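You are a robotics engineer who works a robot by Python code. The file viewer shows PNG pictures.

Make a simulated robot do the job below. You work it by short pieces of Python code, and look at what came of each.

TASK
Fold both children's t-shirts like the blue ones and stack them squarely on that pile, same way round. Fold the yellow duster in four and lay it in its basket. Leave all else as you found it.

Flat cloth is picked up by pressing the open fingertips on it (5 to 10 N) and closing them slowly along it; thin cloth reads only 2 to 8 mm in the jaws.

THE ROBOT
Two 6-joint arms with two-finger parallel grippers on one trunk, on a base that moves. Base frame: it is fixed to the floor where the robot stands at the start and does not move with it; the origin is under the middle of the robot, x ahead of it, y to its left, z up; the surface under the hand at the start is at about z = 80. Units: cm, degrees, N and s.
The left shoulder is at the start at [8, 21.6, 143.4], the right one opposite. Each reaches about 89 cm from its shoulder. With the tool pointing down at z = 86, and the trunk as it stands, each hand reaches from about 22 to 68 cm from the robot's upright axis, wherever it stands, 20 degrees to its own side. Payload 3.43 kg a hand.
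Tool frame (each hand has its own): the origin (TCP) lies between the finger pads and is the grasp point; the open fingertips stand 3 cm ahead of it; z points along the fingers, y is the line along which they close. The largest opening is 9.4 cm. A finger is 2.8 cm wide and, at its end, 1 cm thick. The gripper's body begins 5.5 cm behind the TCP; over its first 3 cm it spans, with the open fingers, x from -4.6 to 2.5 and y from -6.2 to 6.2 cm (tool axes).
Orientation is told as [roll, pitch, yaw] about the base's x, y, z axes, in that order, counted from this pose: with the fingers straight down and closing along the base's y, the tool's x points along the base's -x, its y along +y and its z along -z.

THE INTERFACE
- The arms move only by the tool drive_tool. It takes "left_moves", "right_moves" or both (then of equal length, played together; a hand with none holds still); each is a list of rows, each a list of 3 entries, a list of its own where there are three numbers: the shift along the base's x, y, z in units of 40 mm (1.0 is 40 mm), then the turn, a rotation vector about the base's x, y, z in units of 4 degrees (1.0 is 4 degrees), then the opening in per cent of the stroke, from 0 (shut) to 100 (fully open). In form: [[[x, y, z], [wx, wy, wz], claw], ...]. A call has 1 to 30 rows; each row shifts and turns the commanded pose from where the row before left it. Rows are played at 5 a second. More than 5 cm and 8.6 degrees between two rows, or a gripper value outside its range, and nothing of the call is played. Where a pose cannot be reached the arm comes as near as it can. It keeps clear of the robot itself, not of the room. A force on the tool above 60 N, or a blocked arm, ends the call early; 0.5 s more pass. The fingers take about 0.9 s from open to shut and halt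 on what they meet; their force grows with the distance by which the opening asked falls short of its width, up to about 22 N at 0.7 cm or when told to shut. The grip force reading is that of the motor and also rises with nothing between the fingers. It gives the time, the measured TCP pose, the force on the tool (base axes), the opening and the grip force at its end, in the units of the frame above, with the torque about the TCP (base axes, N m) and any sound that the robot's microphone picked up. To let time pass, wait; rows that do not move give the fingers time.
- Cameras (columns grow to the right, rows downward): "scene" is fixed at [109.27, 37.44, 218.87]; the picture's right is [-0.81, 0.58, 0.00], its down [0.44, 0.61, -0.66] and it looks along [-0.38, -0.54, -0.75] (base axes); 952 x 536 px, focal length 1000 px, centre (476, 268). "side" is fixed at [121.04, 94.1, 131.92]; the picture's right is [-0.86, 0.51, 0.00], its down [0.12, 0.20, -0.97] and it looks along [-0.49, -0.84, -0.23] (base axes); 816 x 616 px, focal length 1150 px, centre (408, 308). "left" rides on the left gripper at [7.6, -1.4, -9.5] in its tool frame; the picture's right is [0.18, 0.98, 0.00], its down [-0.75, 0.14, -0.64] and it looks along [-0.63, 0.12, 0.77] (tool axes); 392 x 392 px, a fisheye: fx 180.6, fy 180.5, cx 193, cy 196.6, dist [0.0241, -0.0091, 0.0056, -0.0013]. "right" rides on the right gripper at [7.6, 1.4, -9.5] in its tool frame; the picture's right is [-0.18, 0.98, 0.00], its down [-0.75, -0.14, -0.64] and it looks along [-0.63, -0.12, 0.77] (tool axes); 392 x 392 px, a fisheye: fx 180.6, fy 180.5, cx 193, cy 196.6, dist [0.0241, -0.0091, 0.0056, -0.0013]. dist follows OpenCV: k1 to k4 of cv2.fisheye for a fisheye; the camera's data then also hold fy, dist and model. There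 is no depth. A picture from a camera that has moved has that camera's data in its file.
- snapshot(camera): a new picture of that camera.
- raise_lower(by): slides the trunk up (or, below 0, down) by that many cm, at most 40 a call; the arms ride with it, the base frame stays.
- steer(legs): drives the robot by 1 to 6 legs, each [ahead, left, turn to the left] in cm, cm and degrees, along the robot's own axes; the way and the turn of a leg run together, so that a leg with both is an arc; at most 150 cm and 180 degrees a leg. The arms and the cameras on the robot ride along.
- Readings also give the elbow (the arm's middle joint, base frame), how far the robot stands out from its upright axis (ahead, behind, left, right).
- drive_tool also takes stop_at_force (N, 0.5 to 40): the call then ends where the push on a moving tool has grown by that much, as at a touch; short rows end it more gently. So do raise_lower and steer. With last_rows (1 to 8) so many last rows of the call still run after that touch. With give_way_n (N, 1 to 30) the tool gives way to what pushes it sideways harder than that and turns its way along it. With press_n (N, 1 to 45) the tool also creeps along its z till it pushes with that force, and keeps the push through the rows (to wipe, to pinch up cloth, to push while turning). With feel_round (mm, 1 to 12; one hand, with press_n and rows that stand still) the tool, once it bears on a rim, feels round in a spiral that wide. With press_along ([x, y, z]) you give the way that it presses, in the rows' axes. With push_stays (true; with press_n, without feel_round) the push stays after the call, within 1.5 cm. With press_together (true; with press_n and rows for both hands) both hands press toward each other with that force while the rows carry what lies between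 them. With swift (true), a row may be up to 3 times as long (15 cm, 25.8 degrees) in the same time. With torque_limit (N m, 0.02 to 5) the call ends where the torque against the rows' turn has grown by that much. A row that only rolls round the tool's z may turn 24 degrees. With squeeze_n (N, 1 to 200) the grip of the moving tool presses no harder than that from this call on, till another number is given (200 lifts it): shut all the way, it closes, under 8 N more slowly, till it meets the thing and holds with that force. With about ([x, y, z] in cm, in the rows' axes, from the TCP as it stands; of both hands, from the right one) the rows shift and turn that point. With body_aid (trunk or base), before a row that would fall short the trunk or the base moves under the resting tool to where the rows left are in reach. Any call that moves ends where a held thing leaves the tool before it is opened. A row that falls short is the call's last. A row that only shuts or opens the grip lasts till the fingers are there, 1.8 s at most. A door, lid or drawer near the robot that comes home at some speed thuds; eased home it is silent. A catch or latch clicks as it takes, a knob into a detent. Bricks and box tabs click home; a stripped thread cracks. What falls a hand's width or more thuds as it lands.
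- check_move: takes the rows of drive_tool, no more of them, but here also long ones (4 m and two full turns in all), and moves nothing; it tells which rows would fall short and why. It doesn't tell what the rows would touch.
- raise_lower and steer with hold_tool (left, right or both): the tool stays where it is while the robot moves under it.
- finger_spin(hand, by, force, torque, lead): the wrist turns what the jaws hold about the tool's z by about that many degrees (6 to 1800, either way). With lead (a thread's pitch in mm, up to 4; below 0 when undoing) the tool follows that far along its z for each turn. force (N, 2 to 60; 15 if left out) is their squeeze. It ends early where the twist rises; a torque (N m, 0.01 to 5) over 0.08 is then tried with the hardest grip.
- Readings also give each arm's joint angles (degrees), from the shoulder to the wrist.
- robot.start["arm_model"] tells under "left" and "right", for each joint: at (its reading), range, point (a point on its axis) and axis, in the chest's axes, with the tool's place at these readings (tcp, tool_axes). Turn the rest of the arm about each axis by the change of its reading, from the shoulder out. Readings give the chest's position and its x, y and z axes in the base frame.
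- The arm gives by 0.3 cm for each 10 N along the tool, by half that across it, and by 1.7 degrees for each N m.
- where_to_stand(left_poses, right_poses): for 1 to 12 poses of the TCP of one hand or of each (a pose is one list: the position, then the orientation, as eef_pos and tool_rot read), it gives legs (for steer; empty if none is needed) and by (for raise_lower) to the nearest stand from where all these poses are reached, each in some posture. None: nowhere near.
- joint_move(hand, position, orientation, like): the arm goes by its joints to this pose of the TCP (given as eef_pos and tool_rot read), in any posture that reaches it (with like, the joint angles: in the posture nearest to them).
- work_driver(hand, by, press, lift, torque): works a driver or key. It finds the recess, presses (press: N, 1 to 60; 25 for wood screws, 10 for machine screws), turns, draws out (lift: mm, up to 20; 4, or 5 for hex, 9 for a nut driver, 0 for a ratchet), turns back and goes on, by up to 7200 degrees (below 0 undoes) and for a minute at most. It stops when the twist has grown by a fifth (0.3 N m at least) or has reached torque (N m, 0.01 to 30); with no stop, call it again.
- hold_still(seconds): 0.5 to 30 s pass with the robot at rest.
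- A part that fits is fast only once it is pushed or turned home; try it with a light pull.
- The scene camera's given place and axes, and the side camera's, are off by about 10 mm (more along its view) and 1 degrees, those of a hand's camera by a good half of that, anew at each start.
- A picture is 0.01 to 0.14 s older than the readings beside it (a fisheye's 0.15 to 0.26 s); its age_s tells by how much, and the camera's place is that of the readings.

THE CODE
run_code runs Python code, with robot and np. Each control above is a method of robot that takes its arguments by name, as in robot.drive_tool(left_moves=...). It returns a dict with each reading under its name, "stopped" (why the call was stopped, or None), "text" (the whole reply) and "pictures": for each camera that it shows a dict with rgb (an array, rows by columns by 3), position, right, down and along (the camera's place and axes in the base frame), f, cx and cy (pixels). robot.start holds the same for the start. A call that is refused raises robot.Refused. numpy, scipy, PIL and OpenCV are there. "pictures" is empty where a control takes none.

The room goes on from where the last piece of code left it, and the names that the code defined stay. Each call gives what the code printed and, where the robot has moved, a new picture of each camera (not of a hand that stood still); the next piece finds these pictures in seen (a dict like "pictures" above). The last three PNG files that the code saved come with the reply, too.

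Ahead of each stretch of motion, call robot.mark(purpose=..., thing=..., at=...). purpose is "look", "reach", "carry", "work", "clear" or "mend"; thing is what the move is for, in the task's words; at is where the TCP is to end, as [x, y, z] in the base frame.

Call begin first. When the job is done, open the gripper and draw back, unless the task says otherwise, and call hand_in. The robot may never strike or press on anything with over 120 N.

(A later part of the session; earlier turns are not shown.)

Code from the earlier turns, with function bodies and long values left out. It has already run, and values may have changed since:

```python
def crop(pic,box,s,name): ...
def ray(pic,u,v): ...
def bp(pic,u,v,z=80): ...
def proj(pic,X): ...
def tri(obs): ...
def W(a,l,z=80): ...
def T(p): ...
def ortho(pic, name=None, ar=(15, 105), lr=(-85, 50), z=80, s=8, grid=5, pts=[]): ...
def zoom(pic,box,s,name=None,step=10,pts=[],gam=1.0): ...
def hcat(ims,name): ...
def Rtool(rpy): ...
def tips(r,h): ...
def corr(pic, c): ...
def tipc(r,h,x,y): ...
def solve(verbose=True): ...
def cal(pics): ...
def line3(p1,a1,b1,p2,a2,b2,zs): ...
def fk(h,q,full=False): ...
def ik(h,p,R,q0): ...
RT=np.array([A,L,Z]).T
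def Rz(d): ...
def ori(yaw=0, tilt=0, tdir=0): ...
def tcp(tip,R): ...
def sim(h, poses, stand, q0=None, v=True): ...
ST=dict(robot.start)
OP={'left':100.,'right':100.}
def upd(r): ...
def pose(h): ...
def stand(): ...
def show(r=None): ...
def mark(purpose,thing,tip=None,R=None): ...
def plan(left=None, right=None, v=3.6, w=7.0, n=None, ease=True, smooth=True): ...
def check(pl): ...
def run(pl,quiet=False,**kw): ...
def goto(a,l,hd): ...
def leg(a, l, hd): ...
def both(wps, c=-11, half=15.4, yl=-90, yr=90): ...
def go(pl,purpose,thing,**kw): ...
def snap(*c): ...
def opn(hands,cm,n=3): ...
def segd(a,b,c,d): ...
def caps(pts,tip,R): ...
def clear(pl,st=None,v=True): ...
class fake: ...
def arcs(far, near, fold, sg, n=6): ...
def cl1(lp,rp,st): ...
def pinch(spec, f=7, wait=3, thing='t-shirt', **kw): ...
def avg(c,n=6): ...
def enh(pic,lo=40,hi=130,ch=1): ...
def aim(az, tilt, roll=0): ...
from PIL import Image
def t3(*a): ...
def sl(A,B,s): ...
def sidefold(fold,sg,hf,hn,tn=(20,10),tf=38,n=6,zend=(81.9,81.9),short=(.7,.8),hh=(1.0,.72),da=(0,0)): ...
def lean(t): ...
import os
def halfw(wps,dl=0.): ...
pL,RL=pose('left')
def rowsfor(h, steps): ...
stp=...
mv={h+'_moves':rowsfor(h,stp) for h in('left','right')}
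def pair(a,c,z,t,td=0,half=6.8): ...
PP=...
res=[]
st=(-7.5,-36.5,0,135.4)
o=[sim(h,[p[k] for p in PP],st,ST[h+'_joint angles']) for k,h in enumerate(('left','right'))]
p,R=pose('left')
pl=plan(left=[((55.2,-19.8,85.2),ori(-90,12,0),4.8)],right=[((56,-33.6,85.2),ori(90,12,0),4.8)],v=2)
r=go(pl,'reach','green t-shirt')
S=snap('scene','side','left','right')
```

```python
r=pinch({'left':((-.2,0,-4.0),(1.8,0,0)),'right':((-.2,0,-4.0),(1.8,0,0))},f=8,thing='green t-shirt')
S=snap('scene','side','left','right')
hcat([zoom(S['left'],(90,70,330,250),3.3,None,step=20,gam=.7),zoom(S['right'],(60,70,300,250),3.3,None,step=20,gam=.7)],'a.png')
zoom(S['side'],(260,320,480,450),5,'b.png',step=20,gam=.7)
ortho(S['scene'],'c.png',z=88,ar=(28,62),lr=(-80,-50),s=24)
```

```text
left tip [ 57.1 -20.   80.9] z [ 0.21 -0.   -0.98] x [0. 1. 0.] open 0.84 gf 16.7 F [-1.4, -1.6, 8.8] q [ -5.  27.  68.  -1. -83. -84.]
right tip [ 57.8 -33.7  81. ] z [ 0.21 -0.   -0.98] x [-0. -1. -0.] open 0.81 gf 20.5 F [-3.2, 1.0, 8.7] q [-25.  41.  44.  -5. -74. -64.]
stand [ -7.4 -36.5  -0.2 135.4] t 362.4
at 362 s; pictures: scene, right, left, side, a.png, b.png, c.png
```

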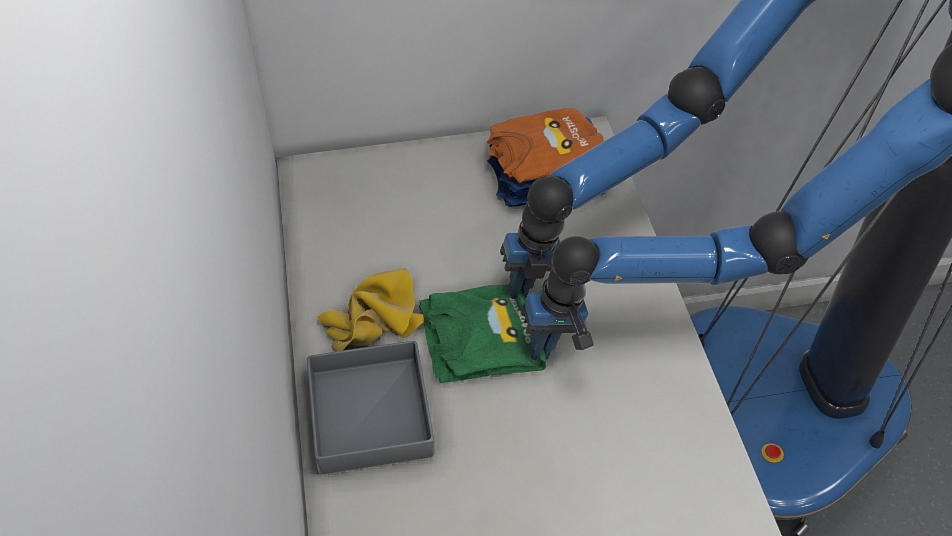

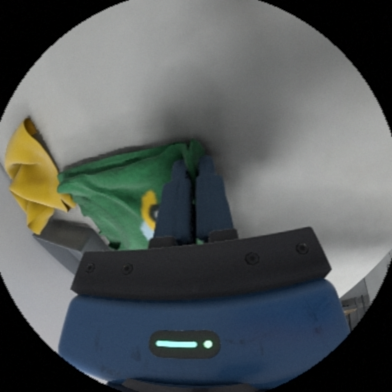

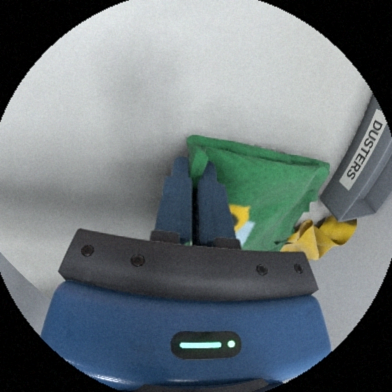

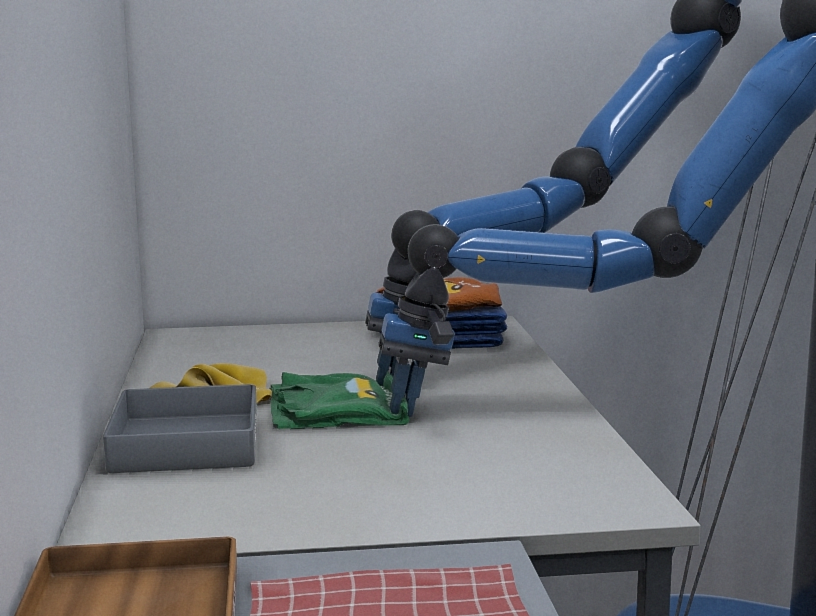

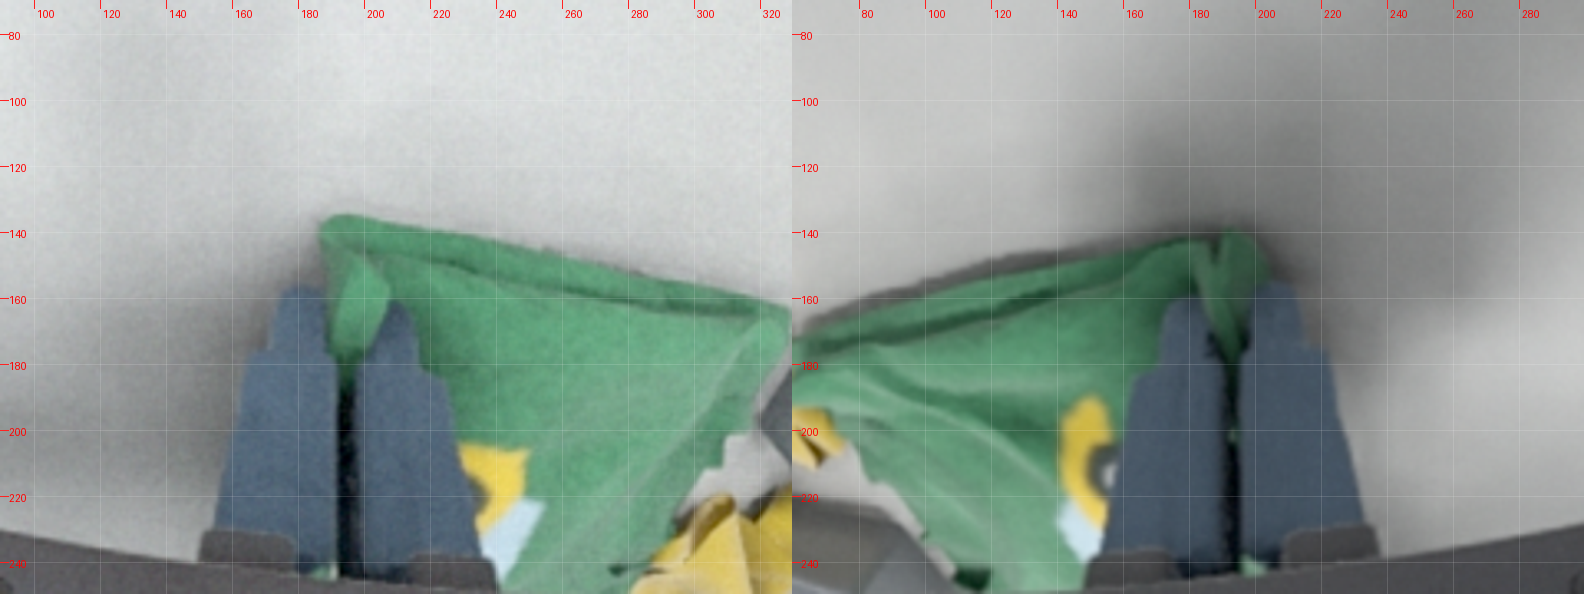

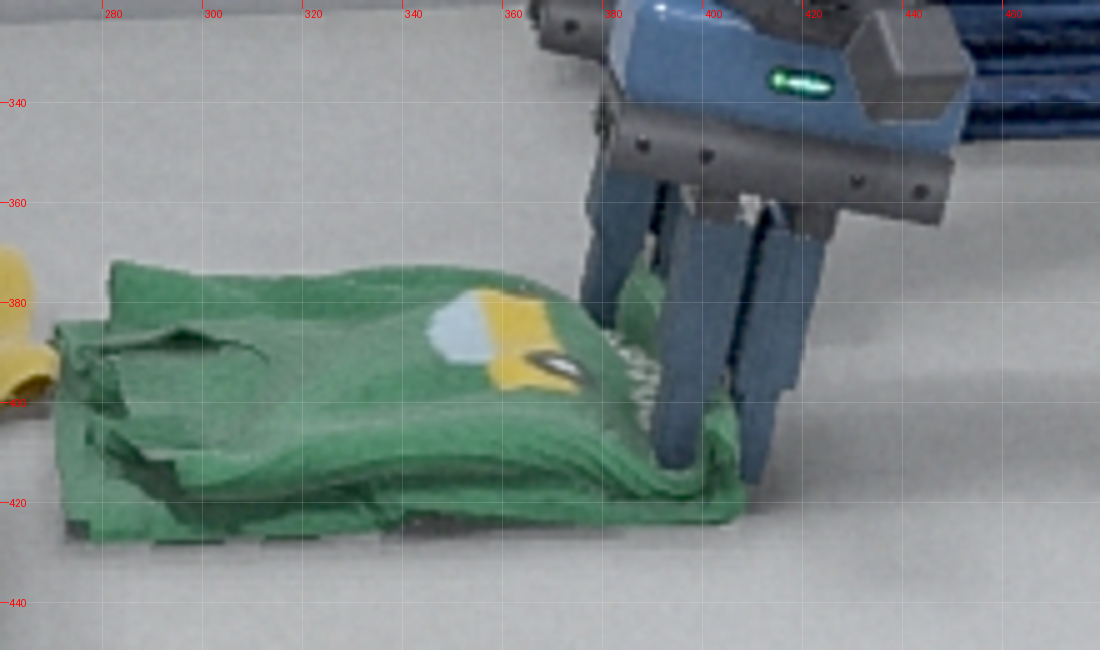

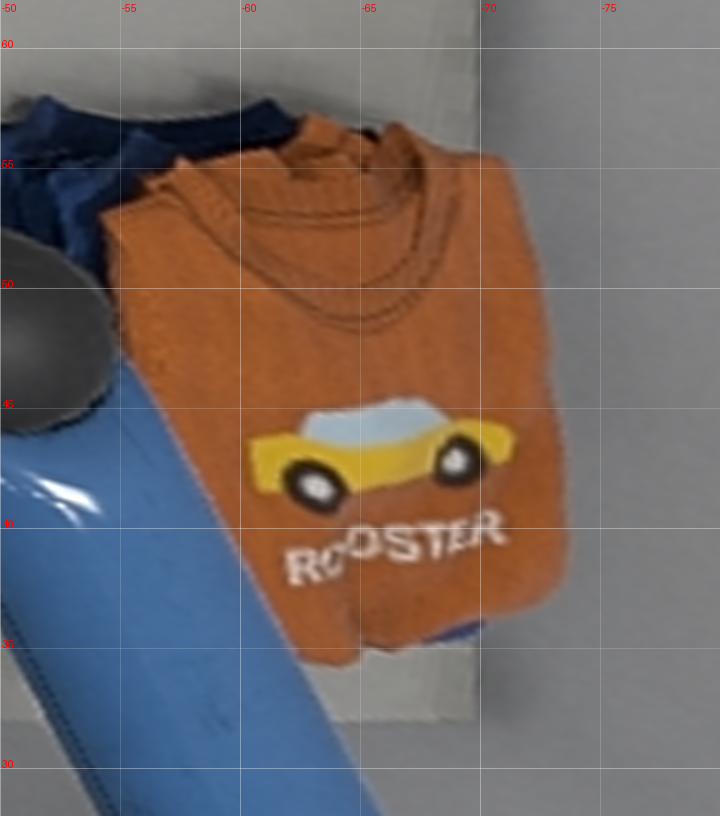

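```python
def pairs(wps,half=6.85):
    o=[pair(*w,half=half) for w in wps];return dict(left=[x[0] for x in o],right=[x[1] for x in o])
pl=plan(**pairs([(59.5,-26.85,87,17,0),(61.5,-27,96,25,0),(60.5,-30,104,32,-5),(57.5,-45,110,36,-12),(55,-60,110.5,36,-16),(54.6,-64.45,109.3,36,-17)]),v=2.8);clear(pl)
cam=pl['right']['tips']+pl['right']['R']@np.array([7.6,1.4,-12.5]);print('cam l',cam[:,1].min())
r=go(pl,'carry','green t-shirt');upd(robot.hold_still(seconds=.6))
S=snap('scene','side','left','right')
zoom(S['side'],(320,140,540,370),4.5,'a.png',step=20,gam=.7)
zoom(S['scene'],(440,20,680,230),4.5,'b.png',step=20,gam=.7)
hcat([zoom(S['left'],(20,40,300,300),2.8,None,step=20,gam=.7),zoom(S['right'],(90,40,370,300),2.8,None,step=20,gam=.7)],'c.png')
```

```text
clear [4, 4, 4, 4, 4, 4, 4, 4, 4, 4, 4, 4, 4, 4, 4, 4, 4, 4, 4, 4, 4, 4, 4, 4, 4]
left err max 0.0 dq max [3. 2. 4. 1. 2. 2.] end q [-43.  45.  81. -15. -93. -52.]
right err max 0.0 dq max [3. 1. 6. 2. 3. 3.] end q [  12.   28.  116.   -3. -107. -104.]
cam l -76.70253674688381
left tip [ 54.6 -57.5 108.8] z [ 0.56 -0.17 -0.81] x [ 0.05  0.98 -0.17] open 0.81 gf 16.4 F [0.1, 0.1, -0.2] q [-43.  45.  81. -15. -93. -52.]
right tip [ 54.6 -71.2 108.9] z [ 0.56 -0.17 -0.81] x [-0.05 -0.98  0.17] open 0.71 gf 18.7 F [-0.2, 1.5, 1.7] q [  13.   27.  116.   -2. -107. -105.]
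stand [ -7.2 -36.4  -0.2 135.4] t 367.8
at 368 s; pictures: scene, right, left, side, a.png, b.png, c.png
```

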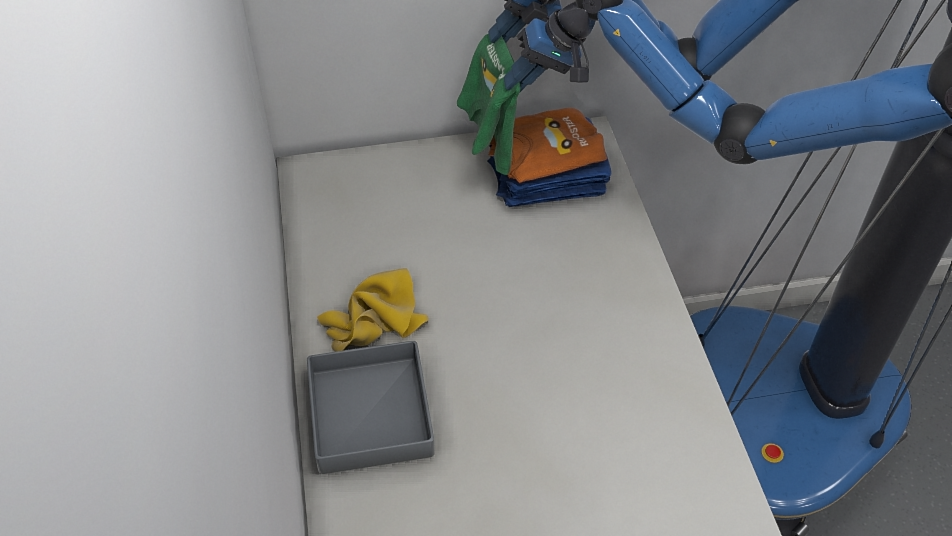

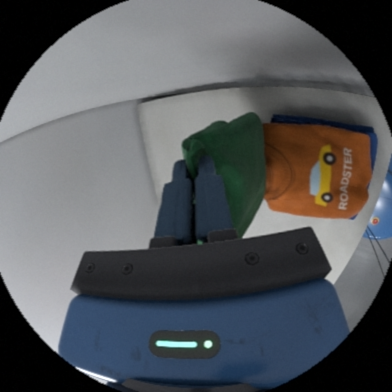

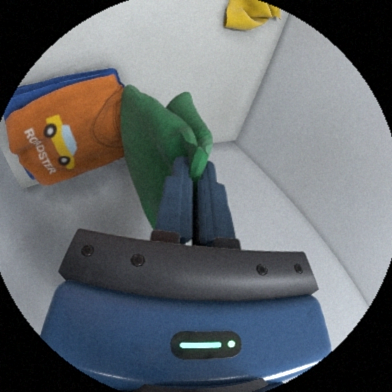

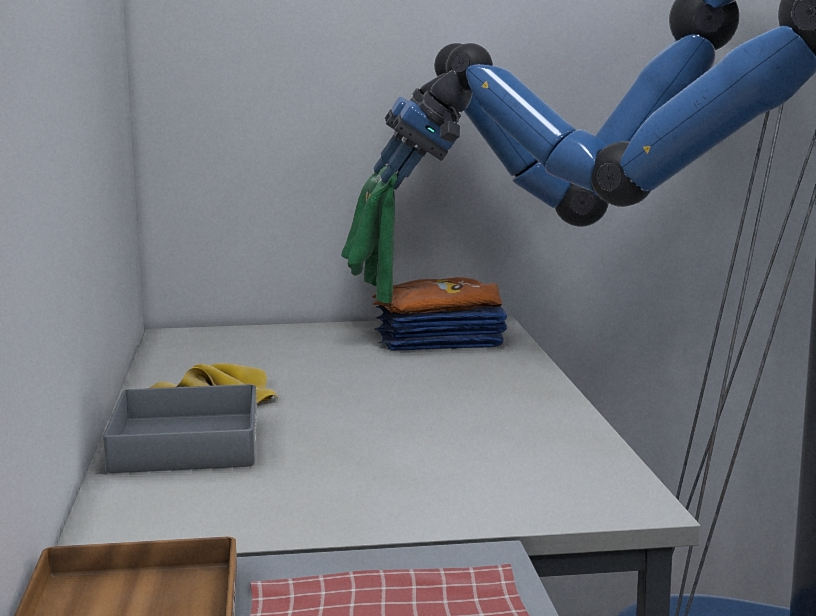

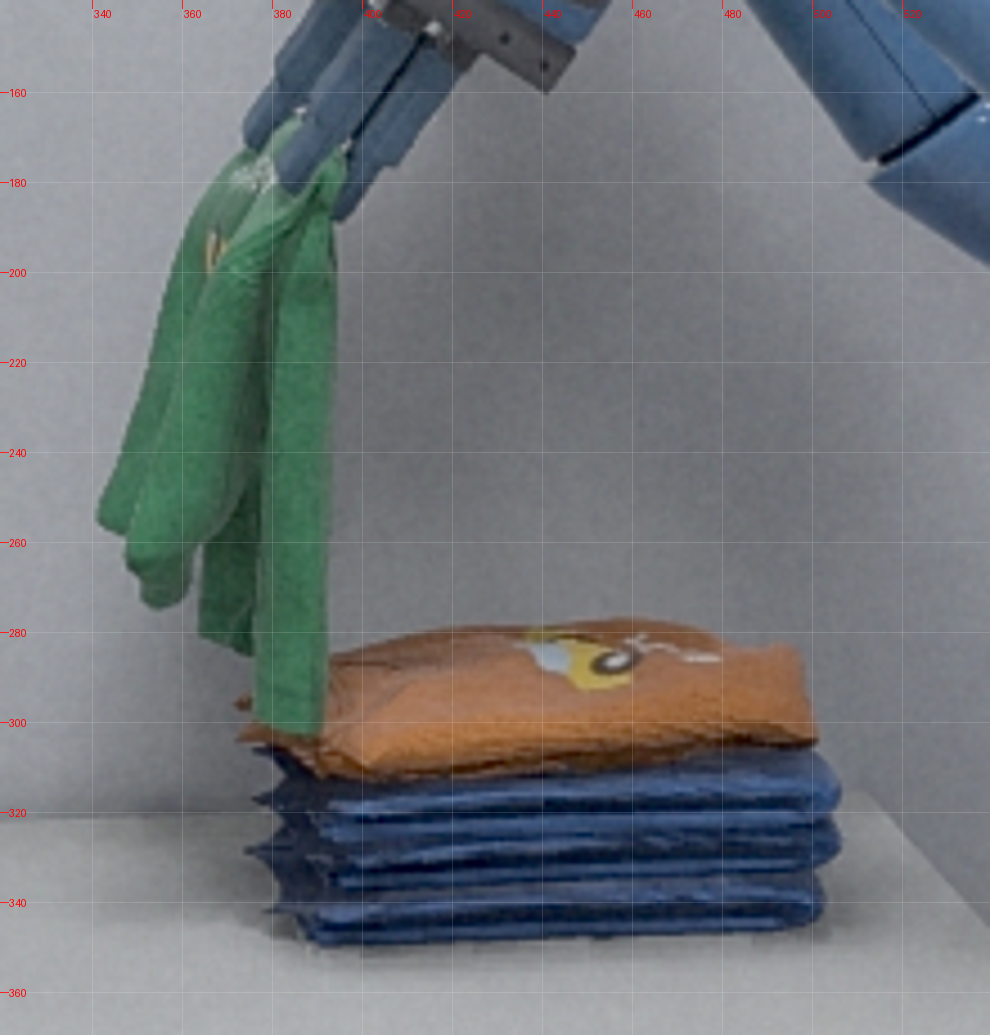

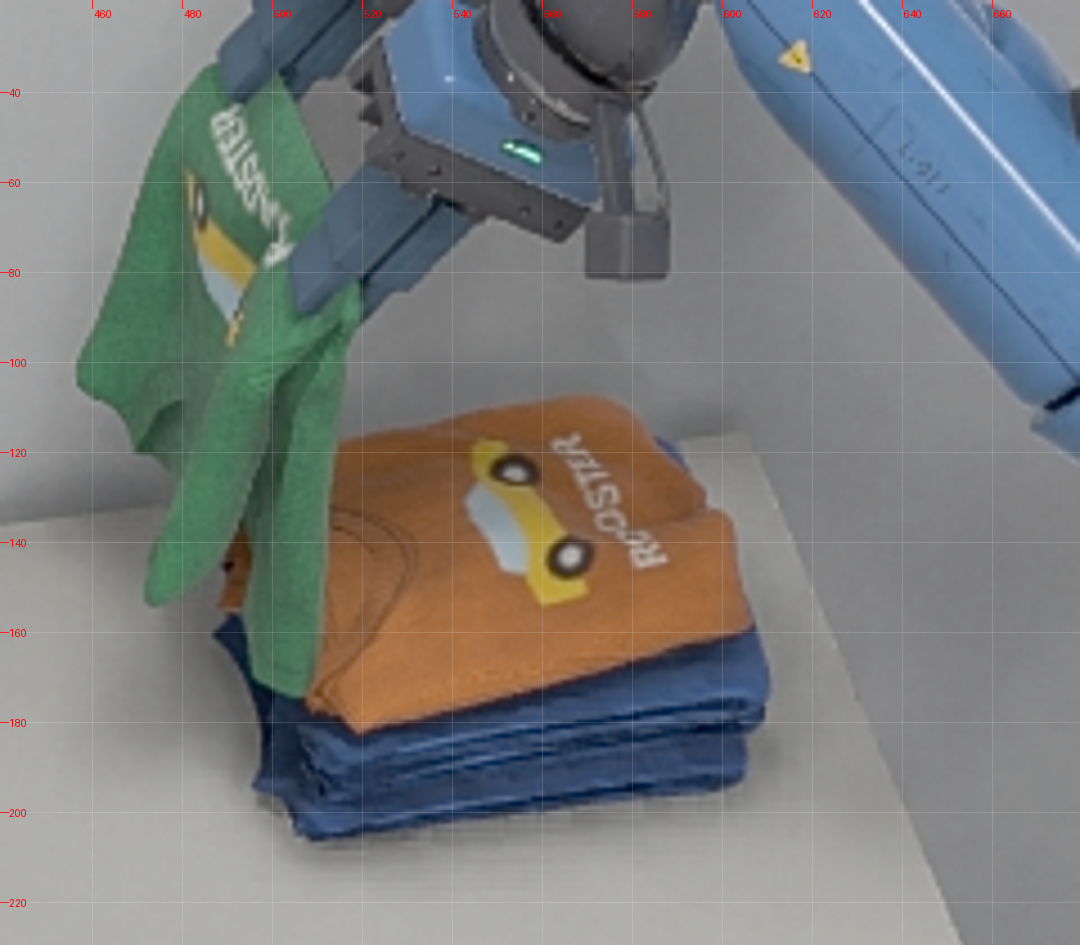

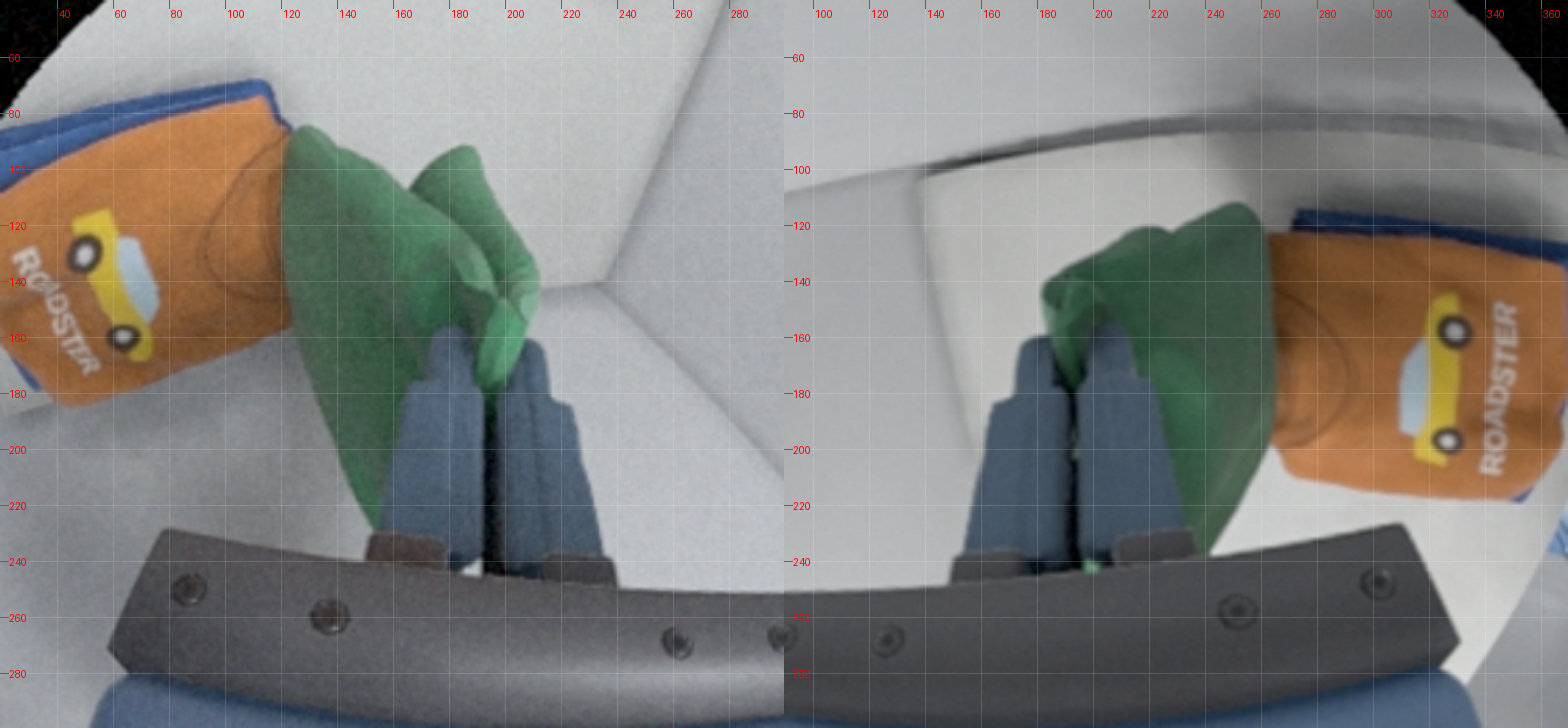

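```python
print('hem L near',t3((S['scene'],507,174),(S['side'],390,302)),t3((S['scene'],507,174),(S['side'],390,302),(S['left'],125,86)))
print('hem L far',t3((S['scene'],496,171),(S['side'],376,300)))
print('shoulder L',t3((S['scene'],474,154),(S['side'],356,274)),t3((S['scene'],474,154),(S['left'],186,91)))
print('shoulder R',t3((S['scene'],457,103),(S['side'],342,255)))
print('hem R',t3((S['right'],254,113),(S['side'],370,283)))
print('wheel L',t3((S['left'],50,130),(S['right'],326,197),(S['scene'],566,143)),'wheel R',t3((S['left'],63,160),(S['right'],329,158),(S['scene'],554,124)))
ortho(S['left'],'c1.png',z=87.7,ar=(28,62),lr=(-79,-49),s=22);ortho(S['right'],'c2.png',z=87.7,ar=(28,62),lr=(-79,-49),s=22)
hcat([Image.open('c1.png'),Image.open('c2.png')],'c.png');os.remove('c1.png');os.remove('c2.png')
```

```text
hem L near (array([ 54.7, -56.4,  88.4]), ([array([ 0.9, -0.2]), array([-0.9,  0.2])],)) (array([ 54.6, -56.9,  88.2]), ([array([ 1.1, -1. ]), array([-0.5,  1. ]), array([ 0.7, -0.4])],))
hem L far (array([ 56.9, -57.4,  88.7]), ([array([-0., -0.]), array([0.1, 0. ])],))
shoulder L (array([ 60.5, -58. ,  93.1]), ([array([ 2.1, -0.5]), array([-2.2,  0.4])],)) (array([ 61.3, -55.6,  95.3]), ([array([0.2, 0.1]), array([0.2, 0.2])],))
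shoulder R (array([ 61.6, -72.1,  93.9]), ([array([ 0.1, -0.1]), array([-0. ,  0.1])],))
hem R (array([ 56.4, -73.7,  88.2]), ([array([-0.6, -0.1]), array([0.6, 0.2])],))
wheel L (array([ 42.3, -61.3,  89.9]), ([array([ 0.4, -0.6]), array([ 0.1, -0.2]), array([ 0.4, -0.4])],)) wheel R (array([ 43. , -67.8,  89.3]), ([array([ 0.8, -0.6]), array([ 0.4, -0. ]), array([ 0.5, -0.4])],))
at 368 s; pictures: c.png
```

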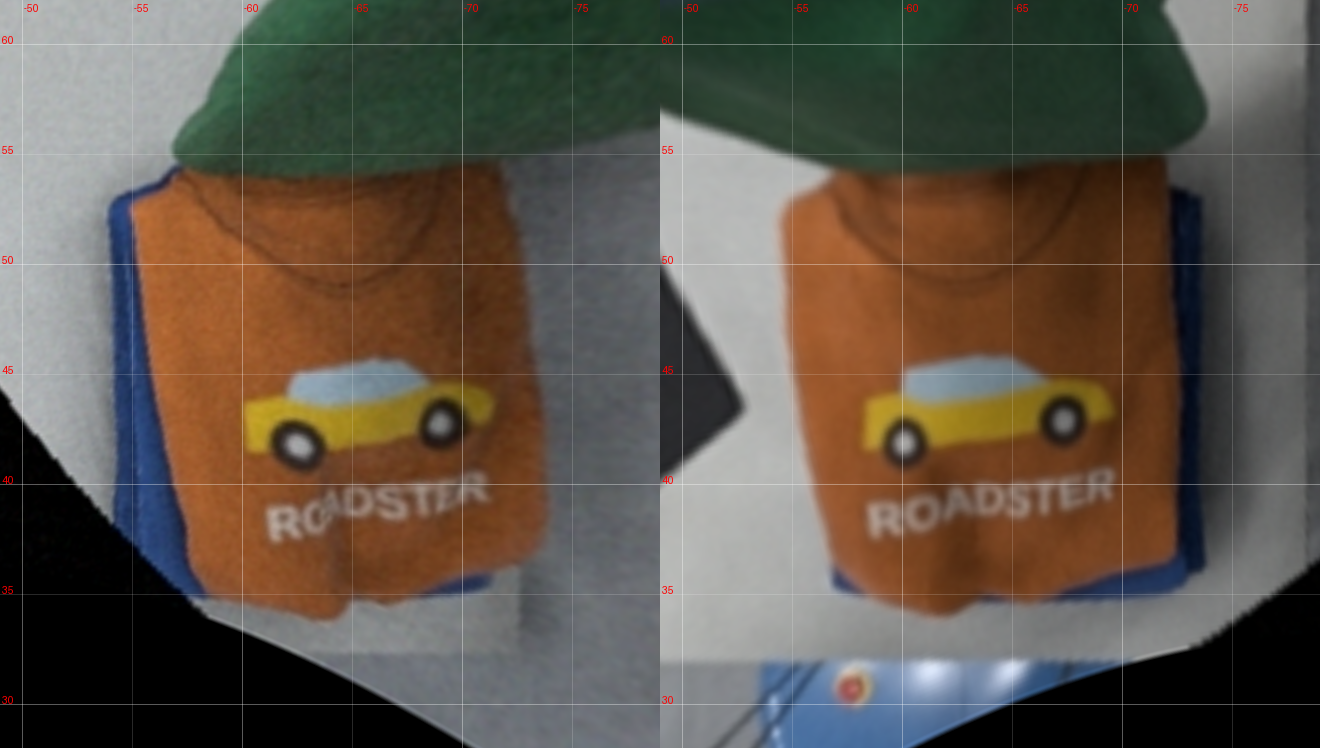

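```python
pl=plan(**pairs([(52.3,-63.9,107.1,35,-17),(47.5,-63.9,104.3,33,-19),(42.5,-64,99.8,31,-21)]),v=2)
r=go(pl,'carry','green t-shirt')
S=snap('scene','side','left','right')
zoom(S['side'],(340,180,560,370),4.5,'a.png',step=20,gam=.7)
zoom(S['scene'],(440,20,680,230),4.5,'b.png',step=20,gam=.7)
```

```text
left tip [ 42.5 -57.1  99.8] z [ 0.49 -0.19 -0.85] x [ 0.05  0.98 -0.19] open 0.81 gf 16.3 F [1.0, 0.3, -0.1] q [-51.  28.  97. -15. -96. -44.]
right tip [ 42.5 -70.9  99.9] z [ 0.48 -0.18 -0.86] x [-0.05 -0.98  0.18] open 0.71 gf 18.7 F [-1.1, 0.1, 2.8] q [  16.    5.  131.   -3. -105. -107.]
stand [ -7.2 -36.4  -0.2 135.4] t 370.9
at 371 s; pictures: scene, right, left, side, a.png, b.png
```

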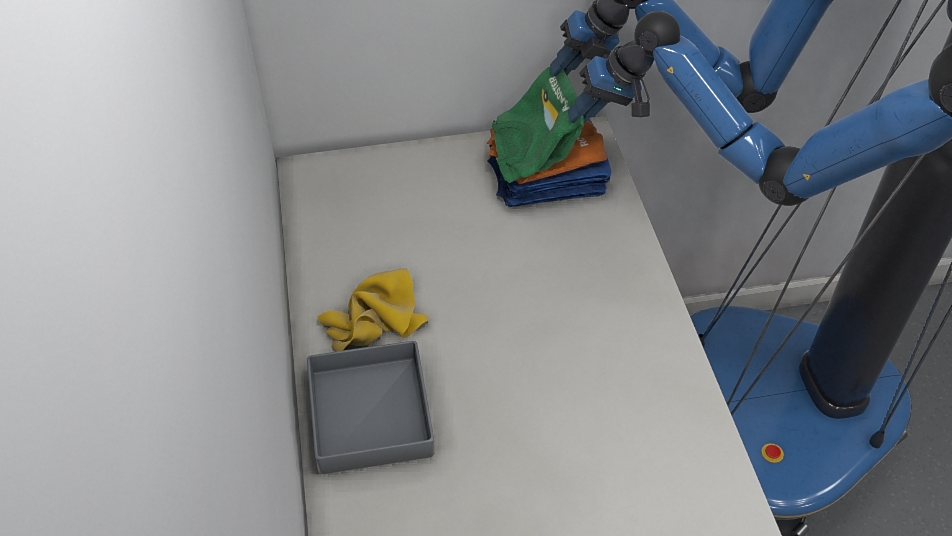

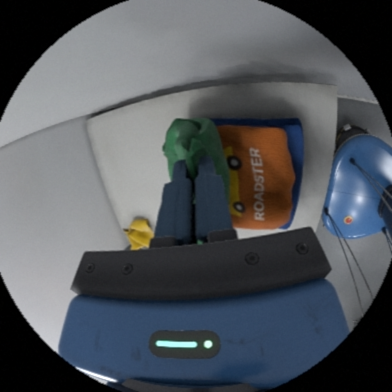

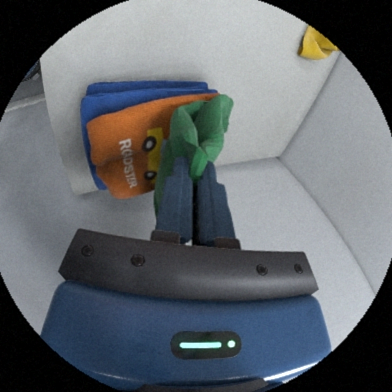

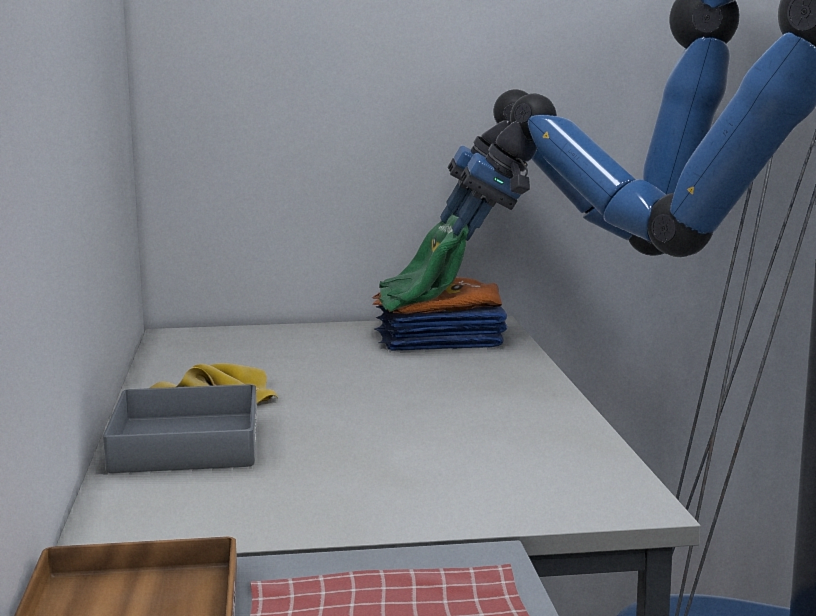

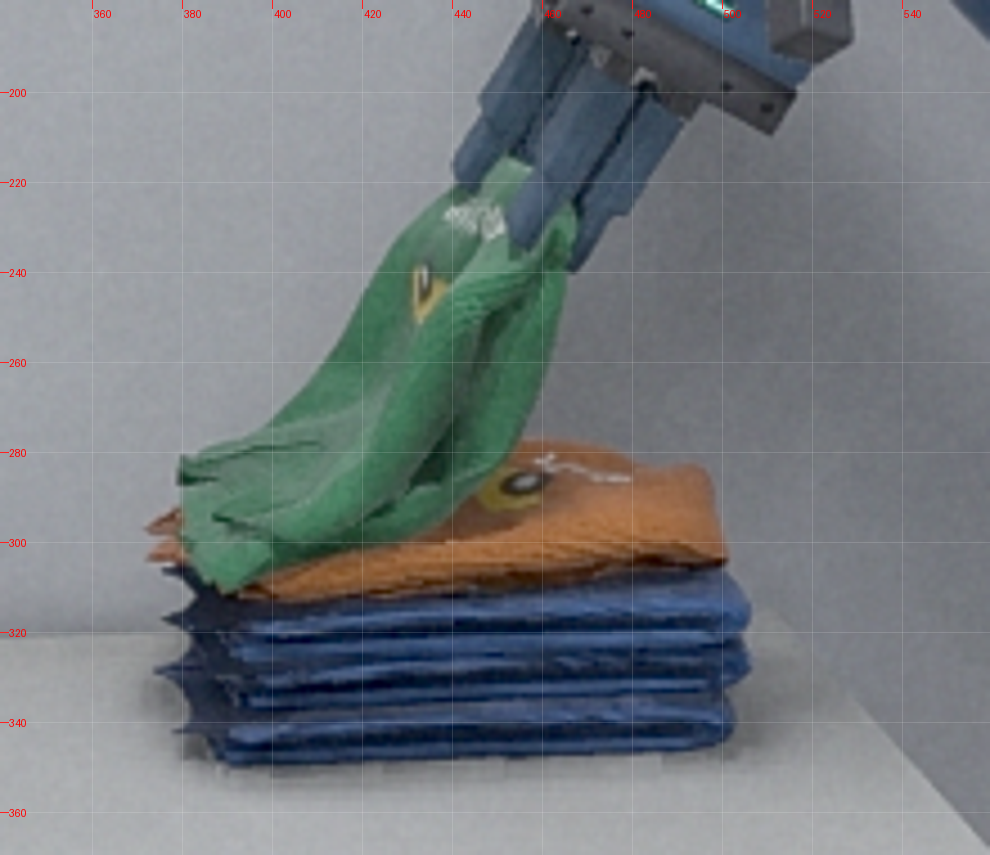

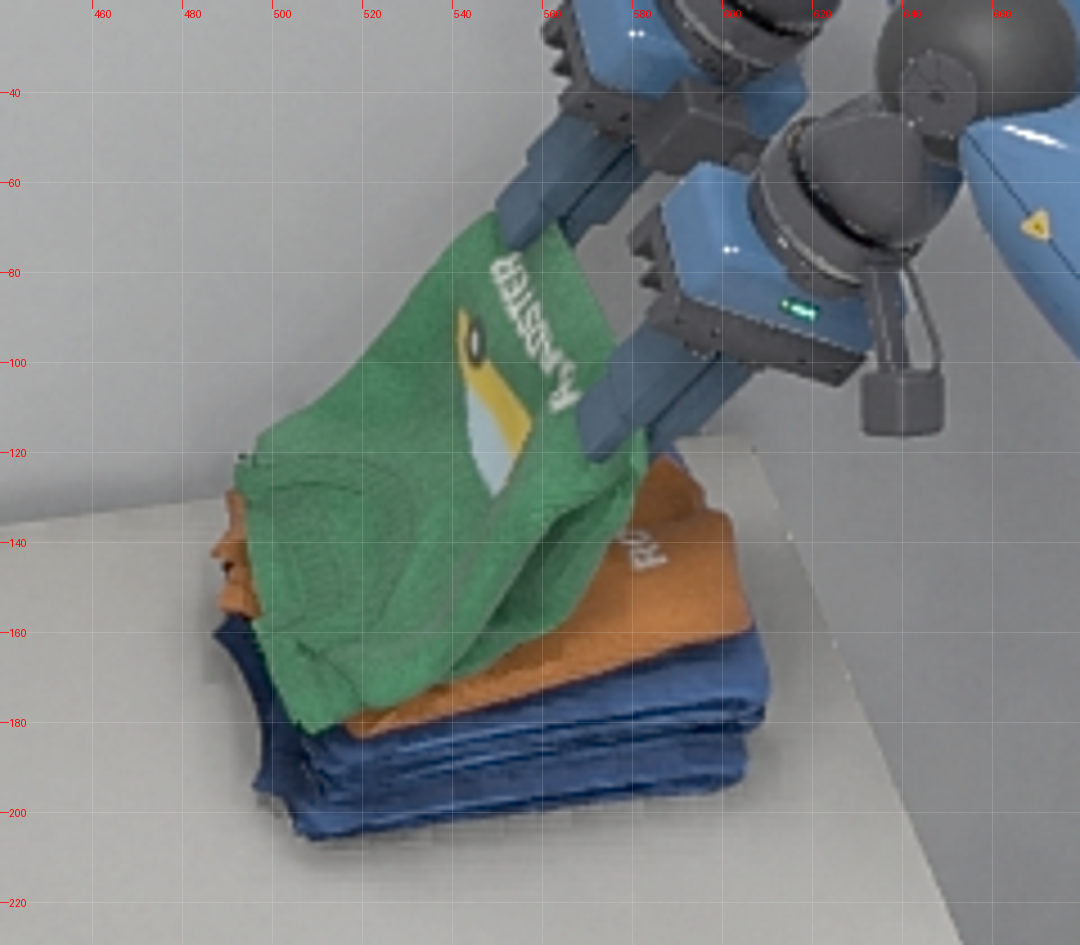

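```python
print('hem L',t3((S['scene'],509,182),(S['side'],391,311)),'collar L',t3((S['scene'],505,163),(S['side'],387,294)),'R',t3((S['scene'],492,122),(S['side'],379,281)))
pl=plan(**pairs([(39.2,-64.1,95.2,30,-23),(37.2,-64.2,91.0,29,-24)]),v=1.7);clear(pl)
r=go(pl,'carry','green t-shirt')
S=snap('scene','side','left','right')
zoom(S['side'],(340,200,560,370),4.5,'a.png',step=20,gam=.7)
zoom(S['scene'],(440,40,680,230),4.5,'b.png',step=20,gam=.7)
ortho(S['left'],'c1.png',z=90,ar=(28,62),lr=(-79,-49),s=22);ortho(S['right'],'c2.png',z=90,ar=(28,62),lr=(-79,-49),s=22)
hcat([Image.open('c1.png'),Image.open('c2.png')],'c.png');os.remove('c1.png');os.remove('c2.png')
```

```text
hem L (array([ 54.6, -55.6,  87.1]), ([array([ 0.5, -0.1]), array([-0.4,  0.1])],)) collar L (array([ 54.9, -58.4,  89.4]), ([array([ 0.1, -0.1]), array([-0.1,  0.1])],)) R (array([ 55. , -70.8,  89.2]), ([array([-0.2, -0. ]), array([0.3, 0. ])],))
clear [4, 4, 4, 4, 4, 4, 4, 4, 4]
left err max 0.0 dq max [1. 1. 1. 0. 1. 1.] end q [-55.  19.  95. -15. -88. -37.]
right err max 0.0 dq max [0. 2. 1. 0. 2. 0.] end q [  18.   -9.  129.   -3.  -91. -109.]
left tip [ 37.2 -57.4  91.1] z [ 0.44 -0.19 -0.88] x [ 0.05  0.98 -0.19] open 0.81 gf 16.6 F [0.7, 0.4, -0.6] q [-55.  19.  94. -15. -89. -37.]
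right tip [ 37.2 -71.   91. ] z [ 0.44 -0.2  -0.87] x [-0.05 -0.98  0.2 ] open 0.71 gf 18.5 F [0.3, 0.4, 2.9] q [  17.   -9.  129.   -4.  -90. -108.]
stand [ -7.2 -36.4  -0.2 135.4] t 377.3
at 377 s; pictures: scene, right, left, side, a.png, b.png, c.png
```

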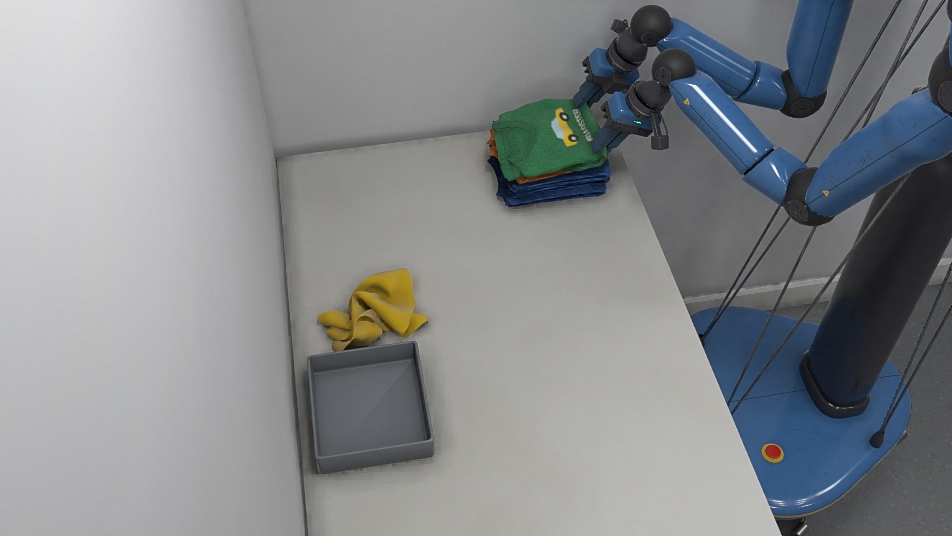

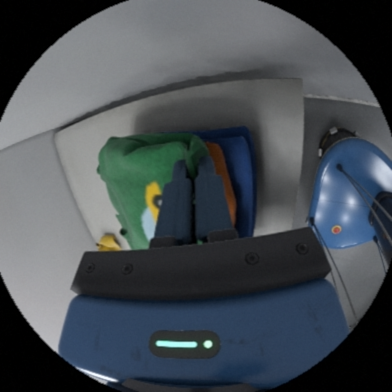

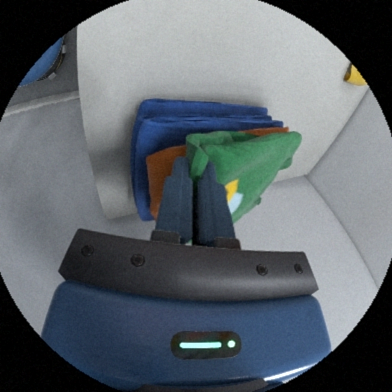

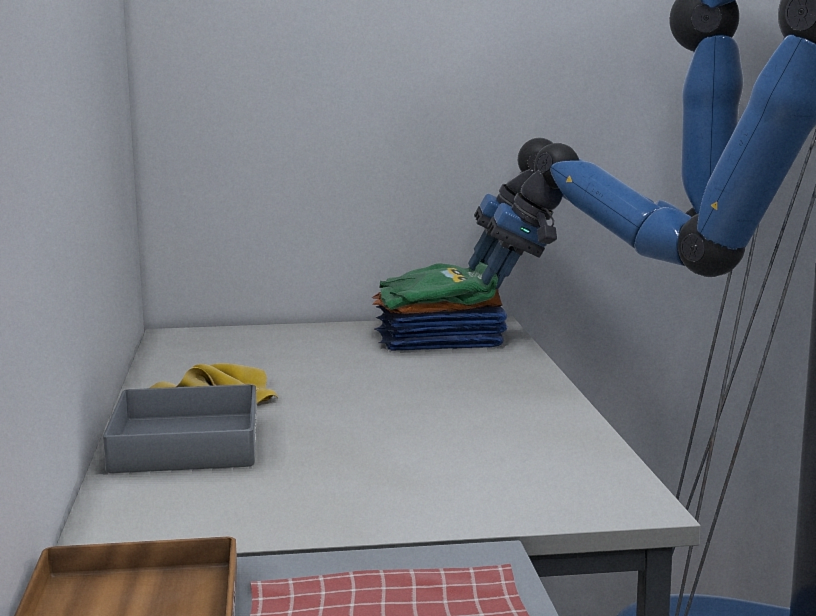

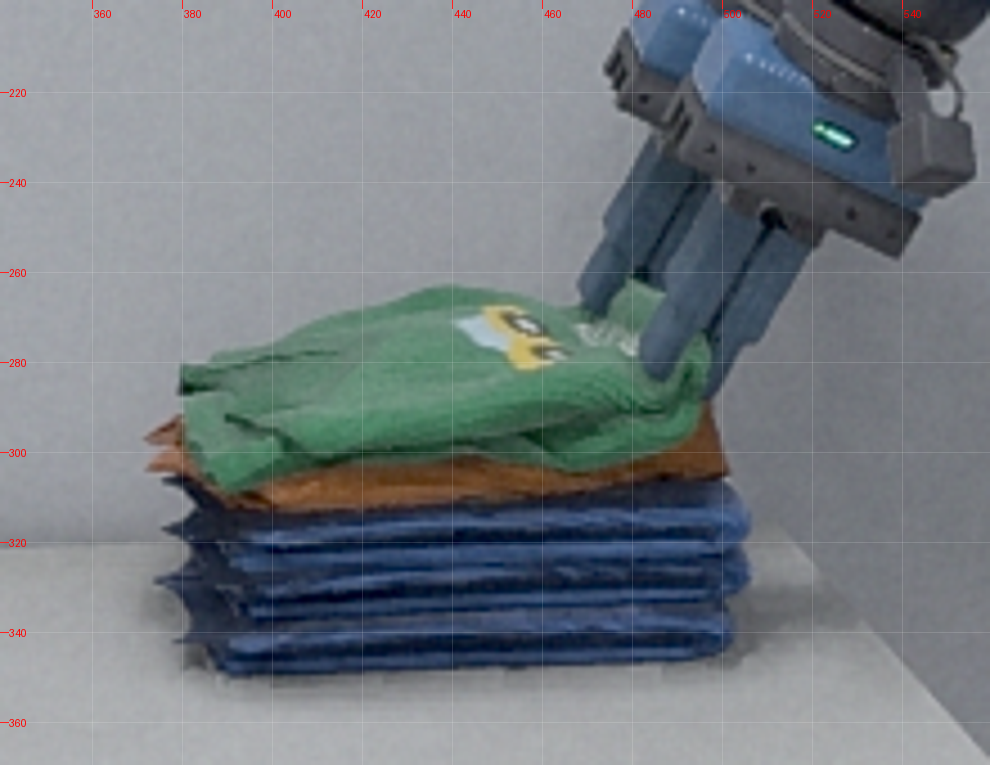

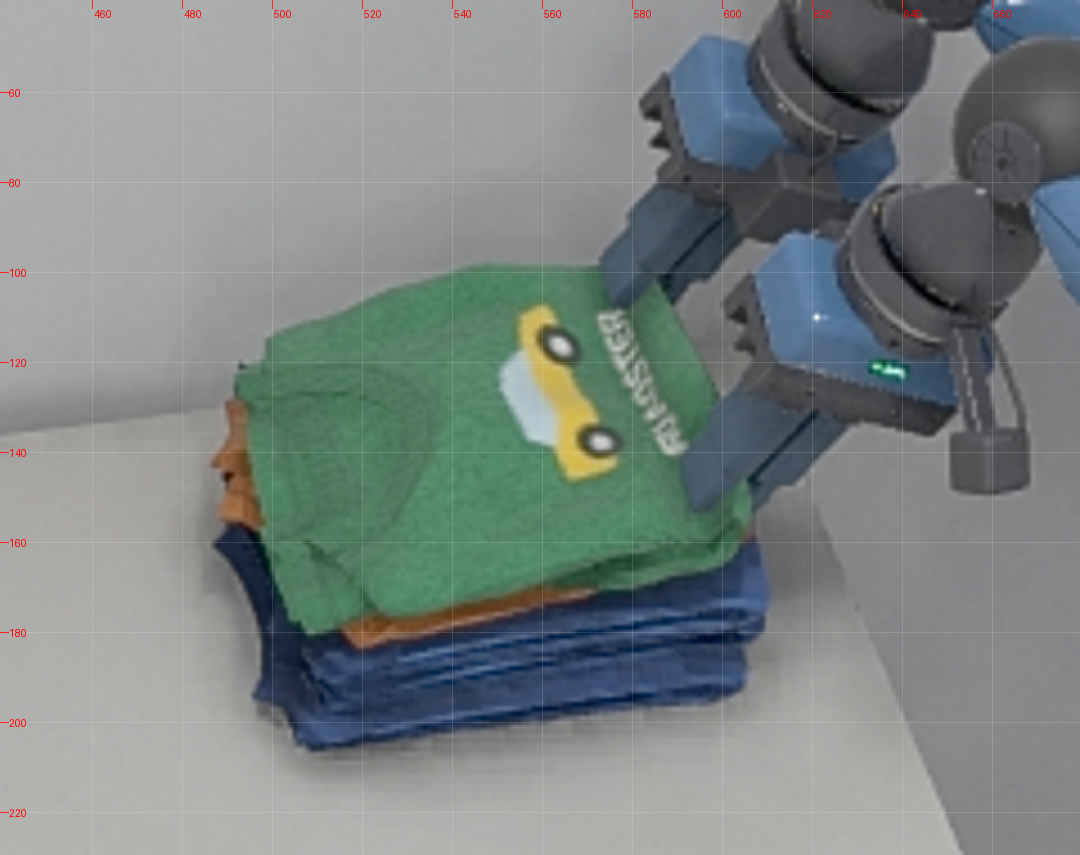

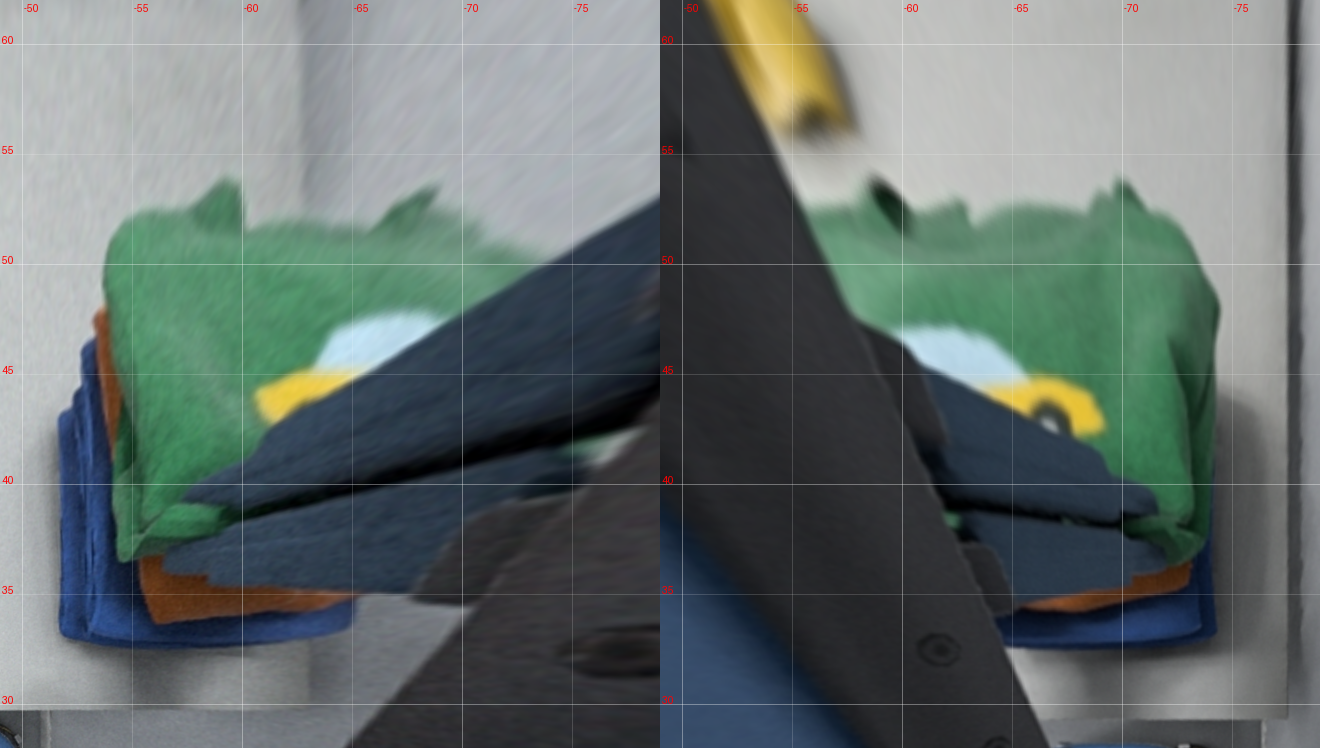

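```python
pL,RL=pose('left');pR,RR=pose('right')
stp=[((-.1,0,-.3),0,1.2),((-.5,0,-.2),0,2.2),((-.6,0,-.1),0,3.2),((-.4,0,0),0,3.4),((-.6,.2,.6),0,3.4),((-.5,.4,1.6),0,3.4),((0,.6,2.6),0,3.4),((.8,1.2,2.2),0,3.4)]
mv={h+'_moves':rowsfor(h,stp) for h in('left','right')}
t=robot.check_move(**mv)['text'];print(t[:400])
if t.startswith('every'):
    mark('clear','green t-shirt',pL+[-1.9,2.4,6.4],RL);r=upd(robot.drive_tool(**mv));OP['left']=OP['right']=3.4/9.4*100;show(r)
S=snap('scene','side','left','right')
zoom(S['side'],(340,200,560,370),4.5,'a.png',step=20,gam=.7)
zoom(S['scene'],(440,40,680,230),4.5,'b.png',step=20,gam=.7)
ortho(S['left'],'c1.png',z=90,ar=(28,62),lr=(-79,-49),s=22);ortho(S['right'],'c2.png',z=90,ar=(28,62),lr=(-79,-49),s=22)
hcat([Image.open('c1.png'),Image.open('c2.png')],'c.png');os.remove('c1.png');os.remove('c2.png')
```

```text
left hand would fall short: row 5, 6 (row 5: the arm would meet the robot's body; short by 0.9 cm and 0.0 degrees; another posture of the arm reaches the last pose; with body_aid the robot looks for a place from which the rows are in reach)
at 377 s; pictures: scene, side, a.png, b.png, c.png
```

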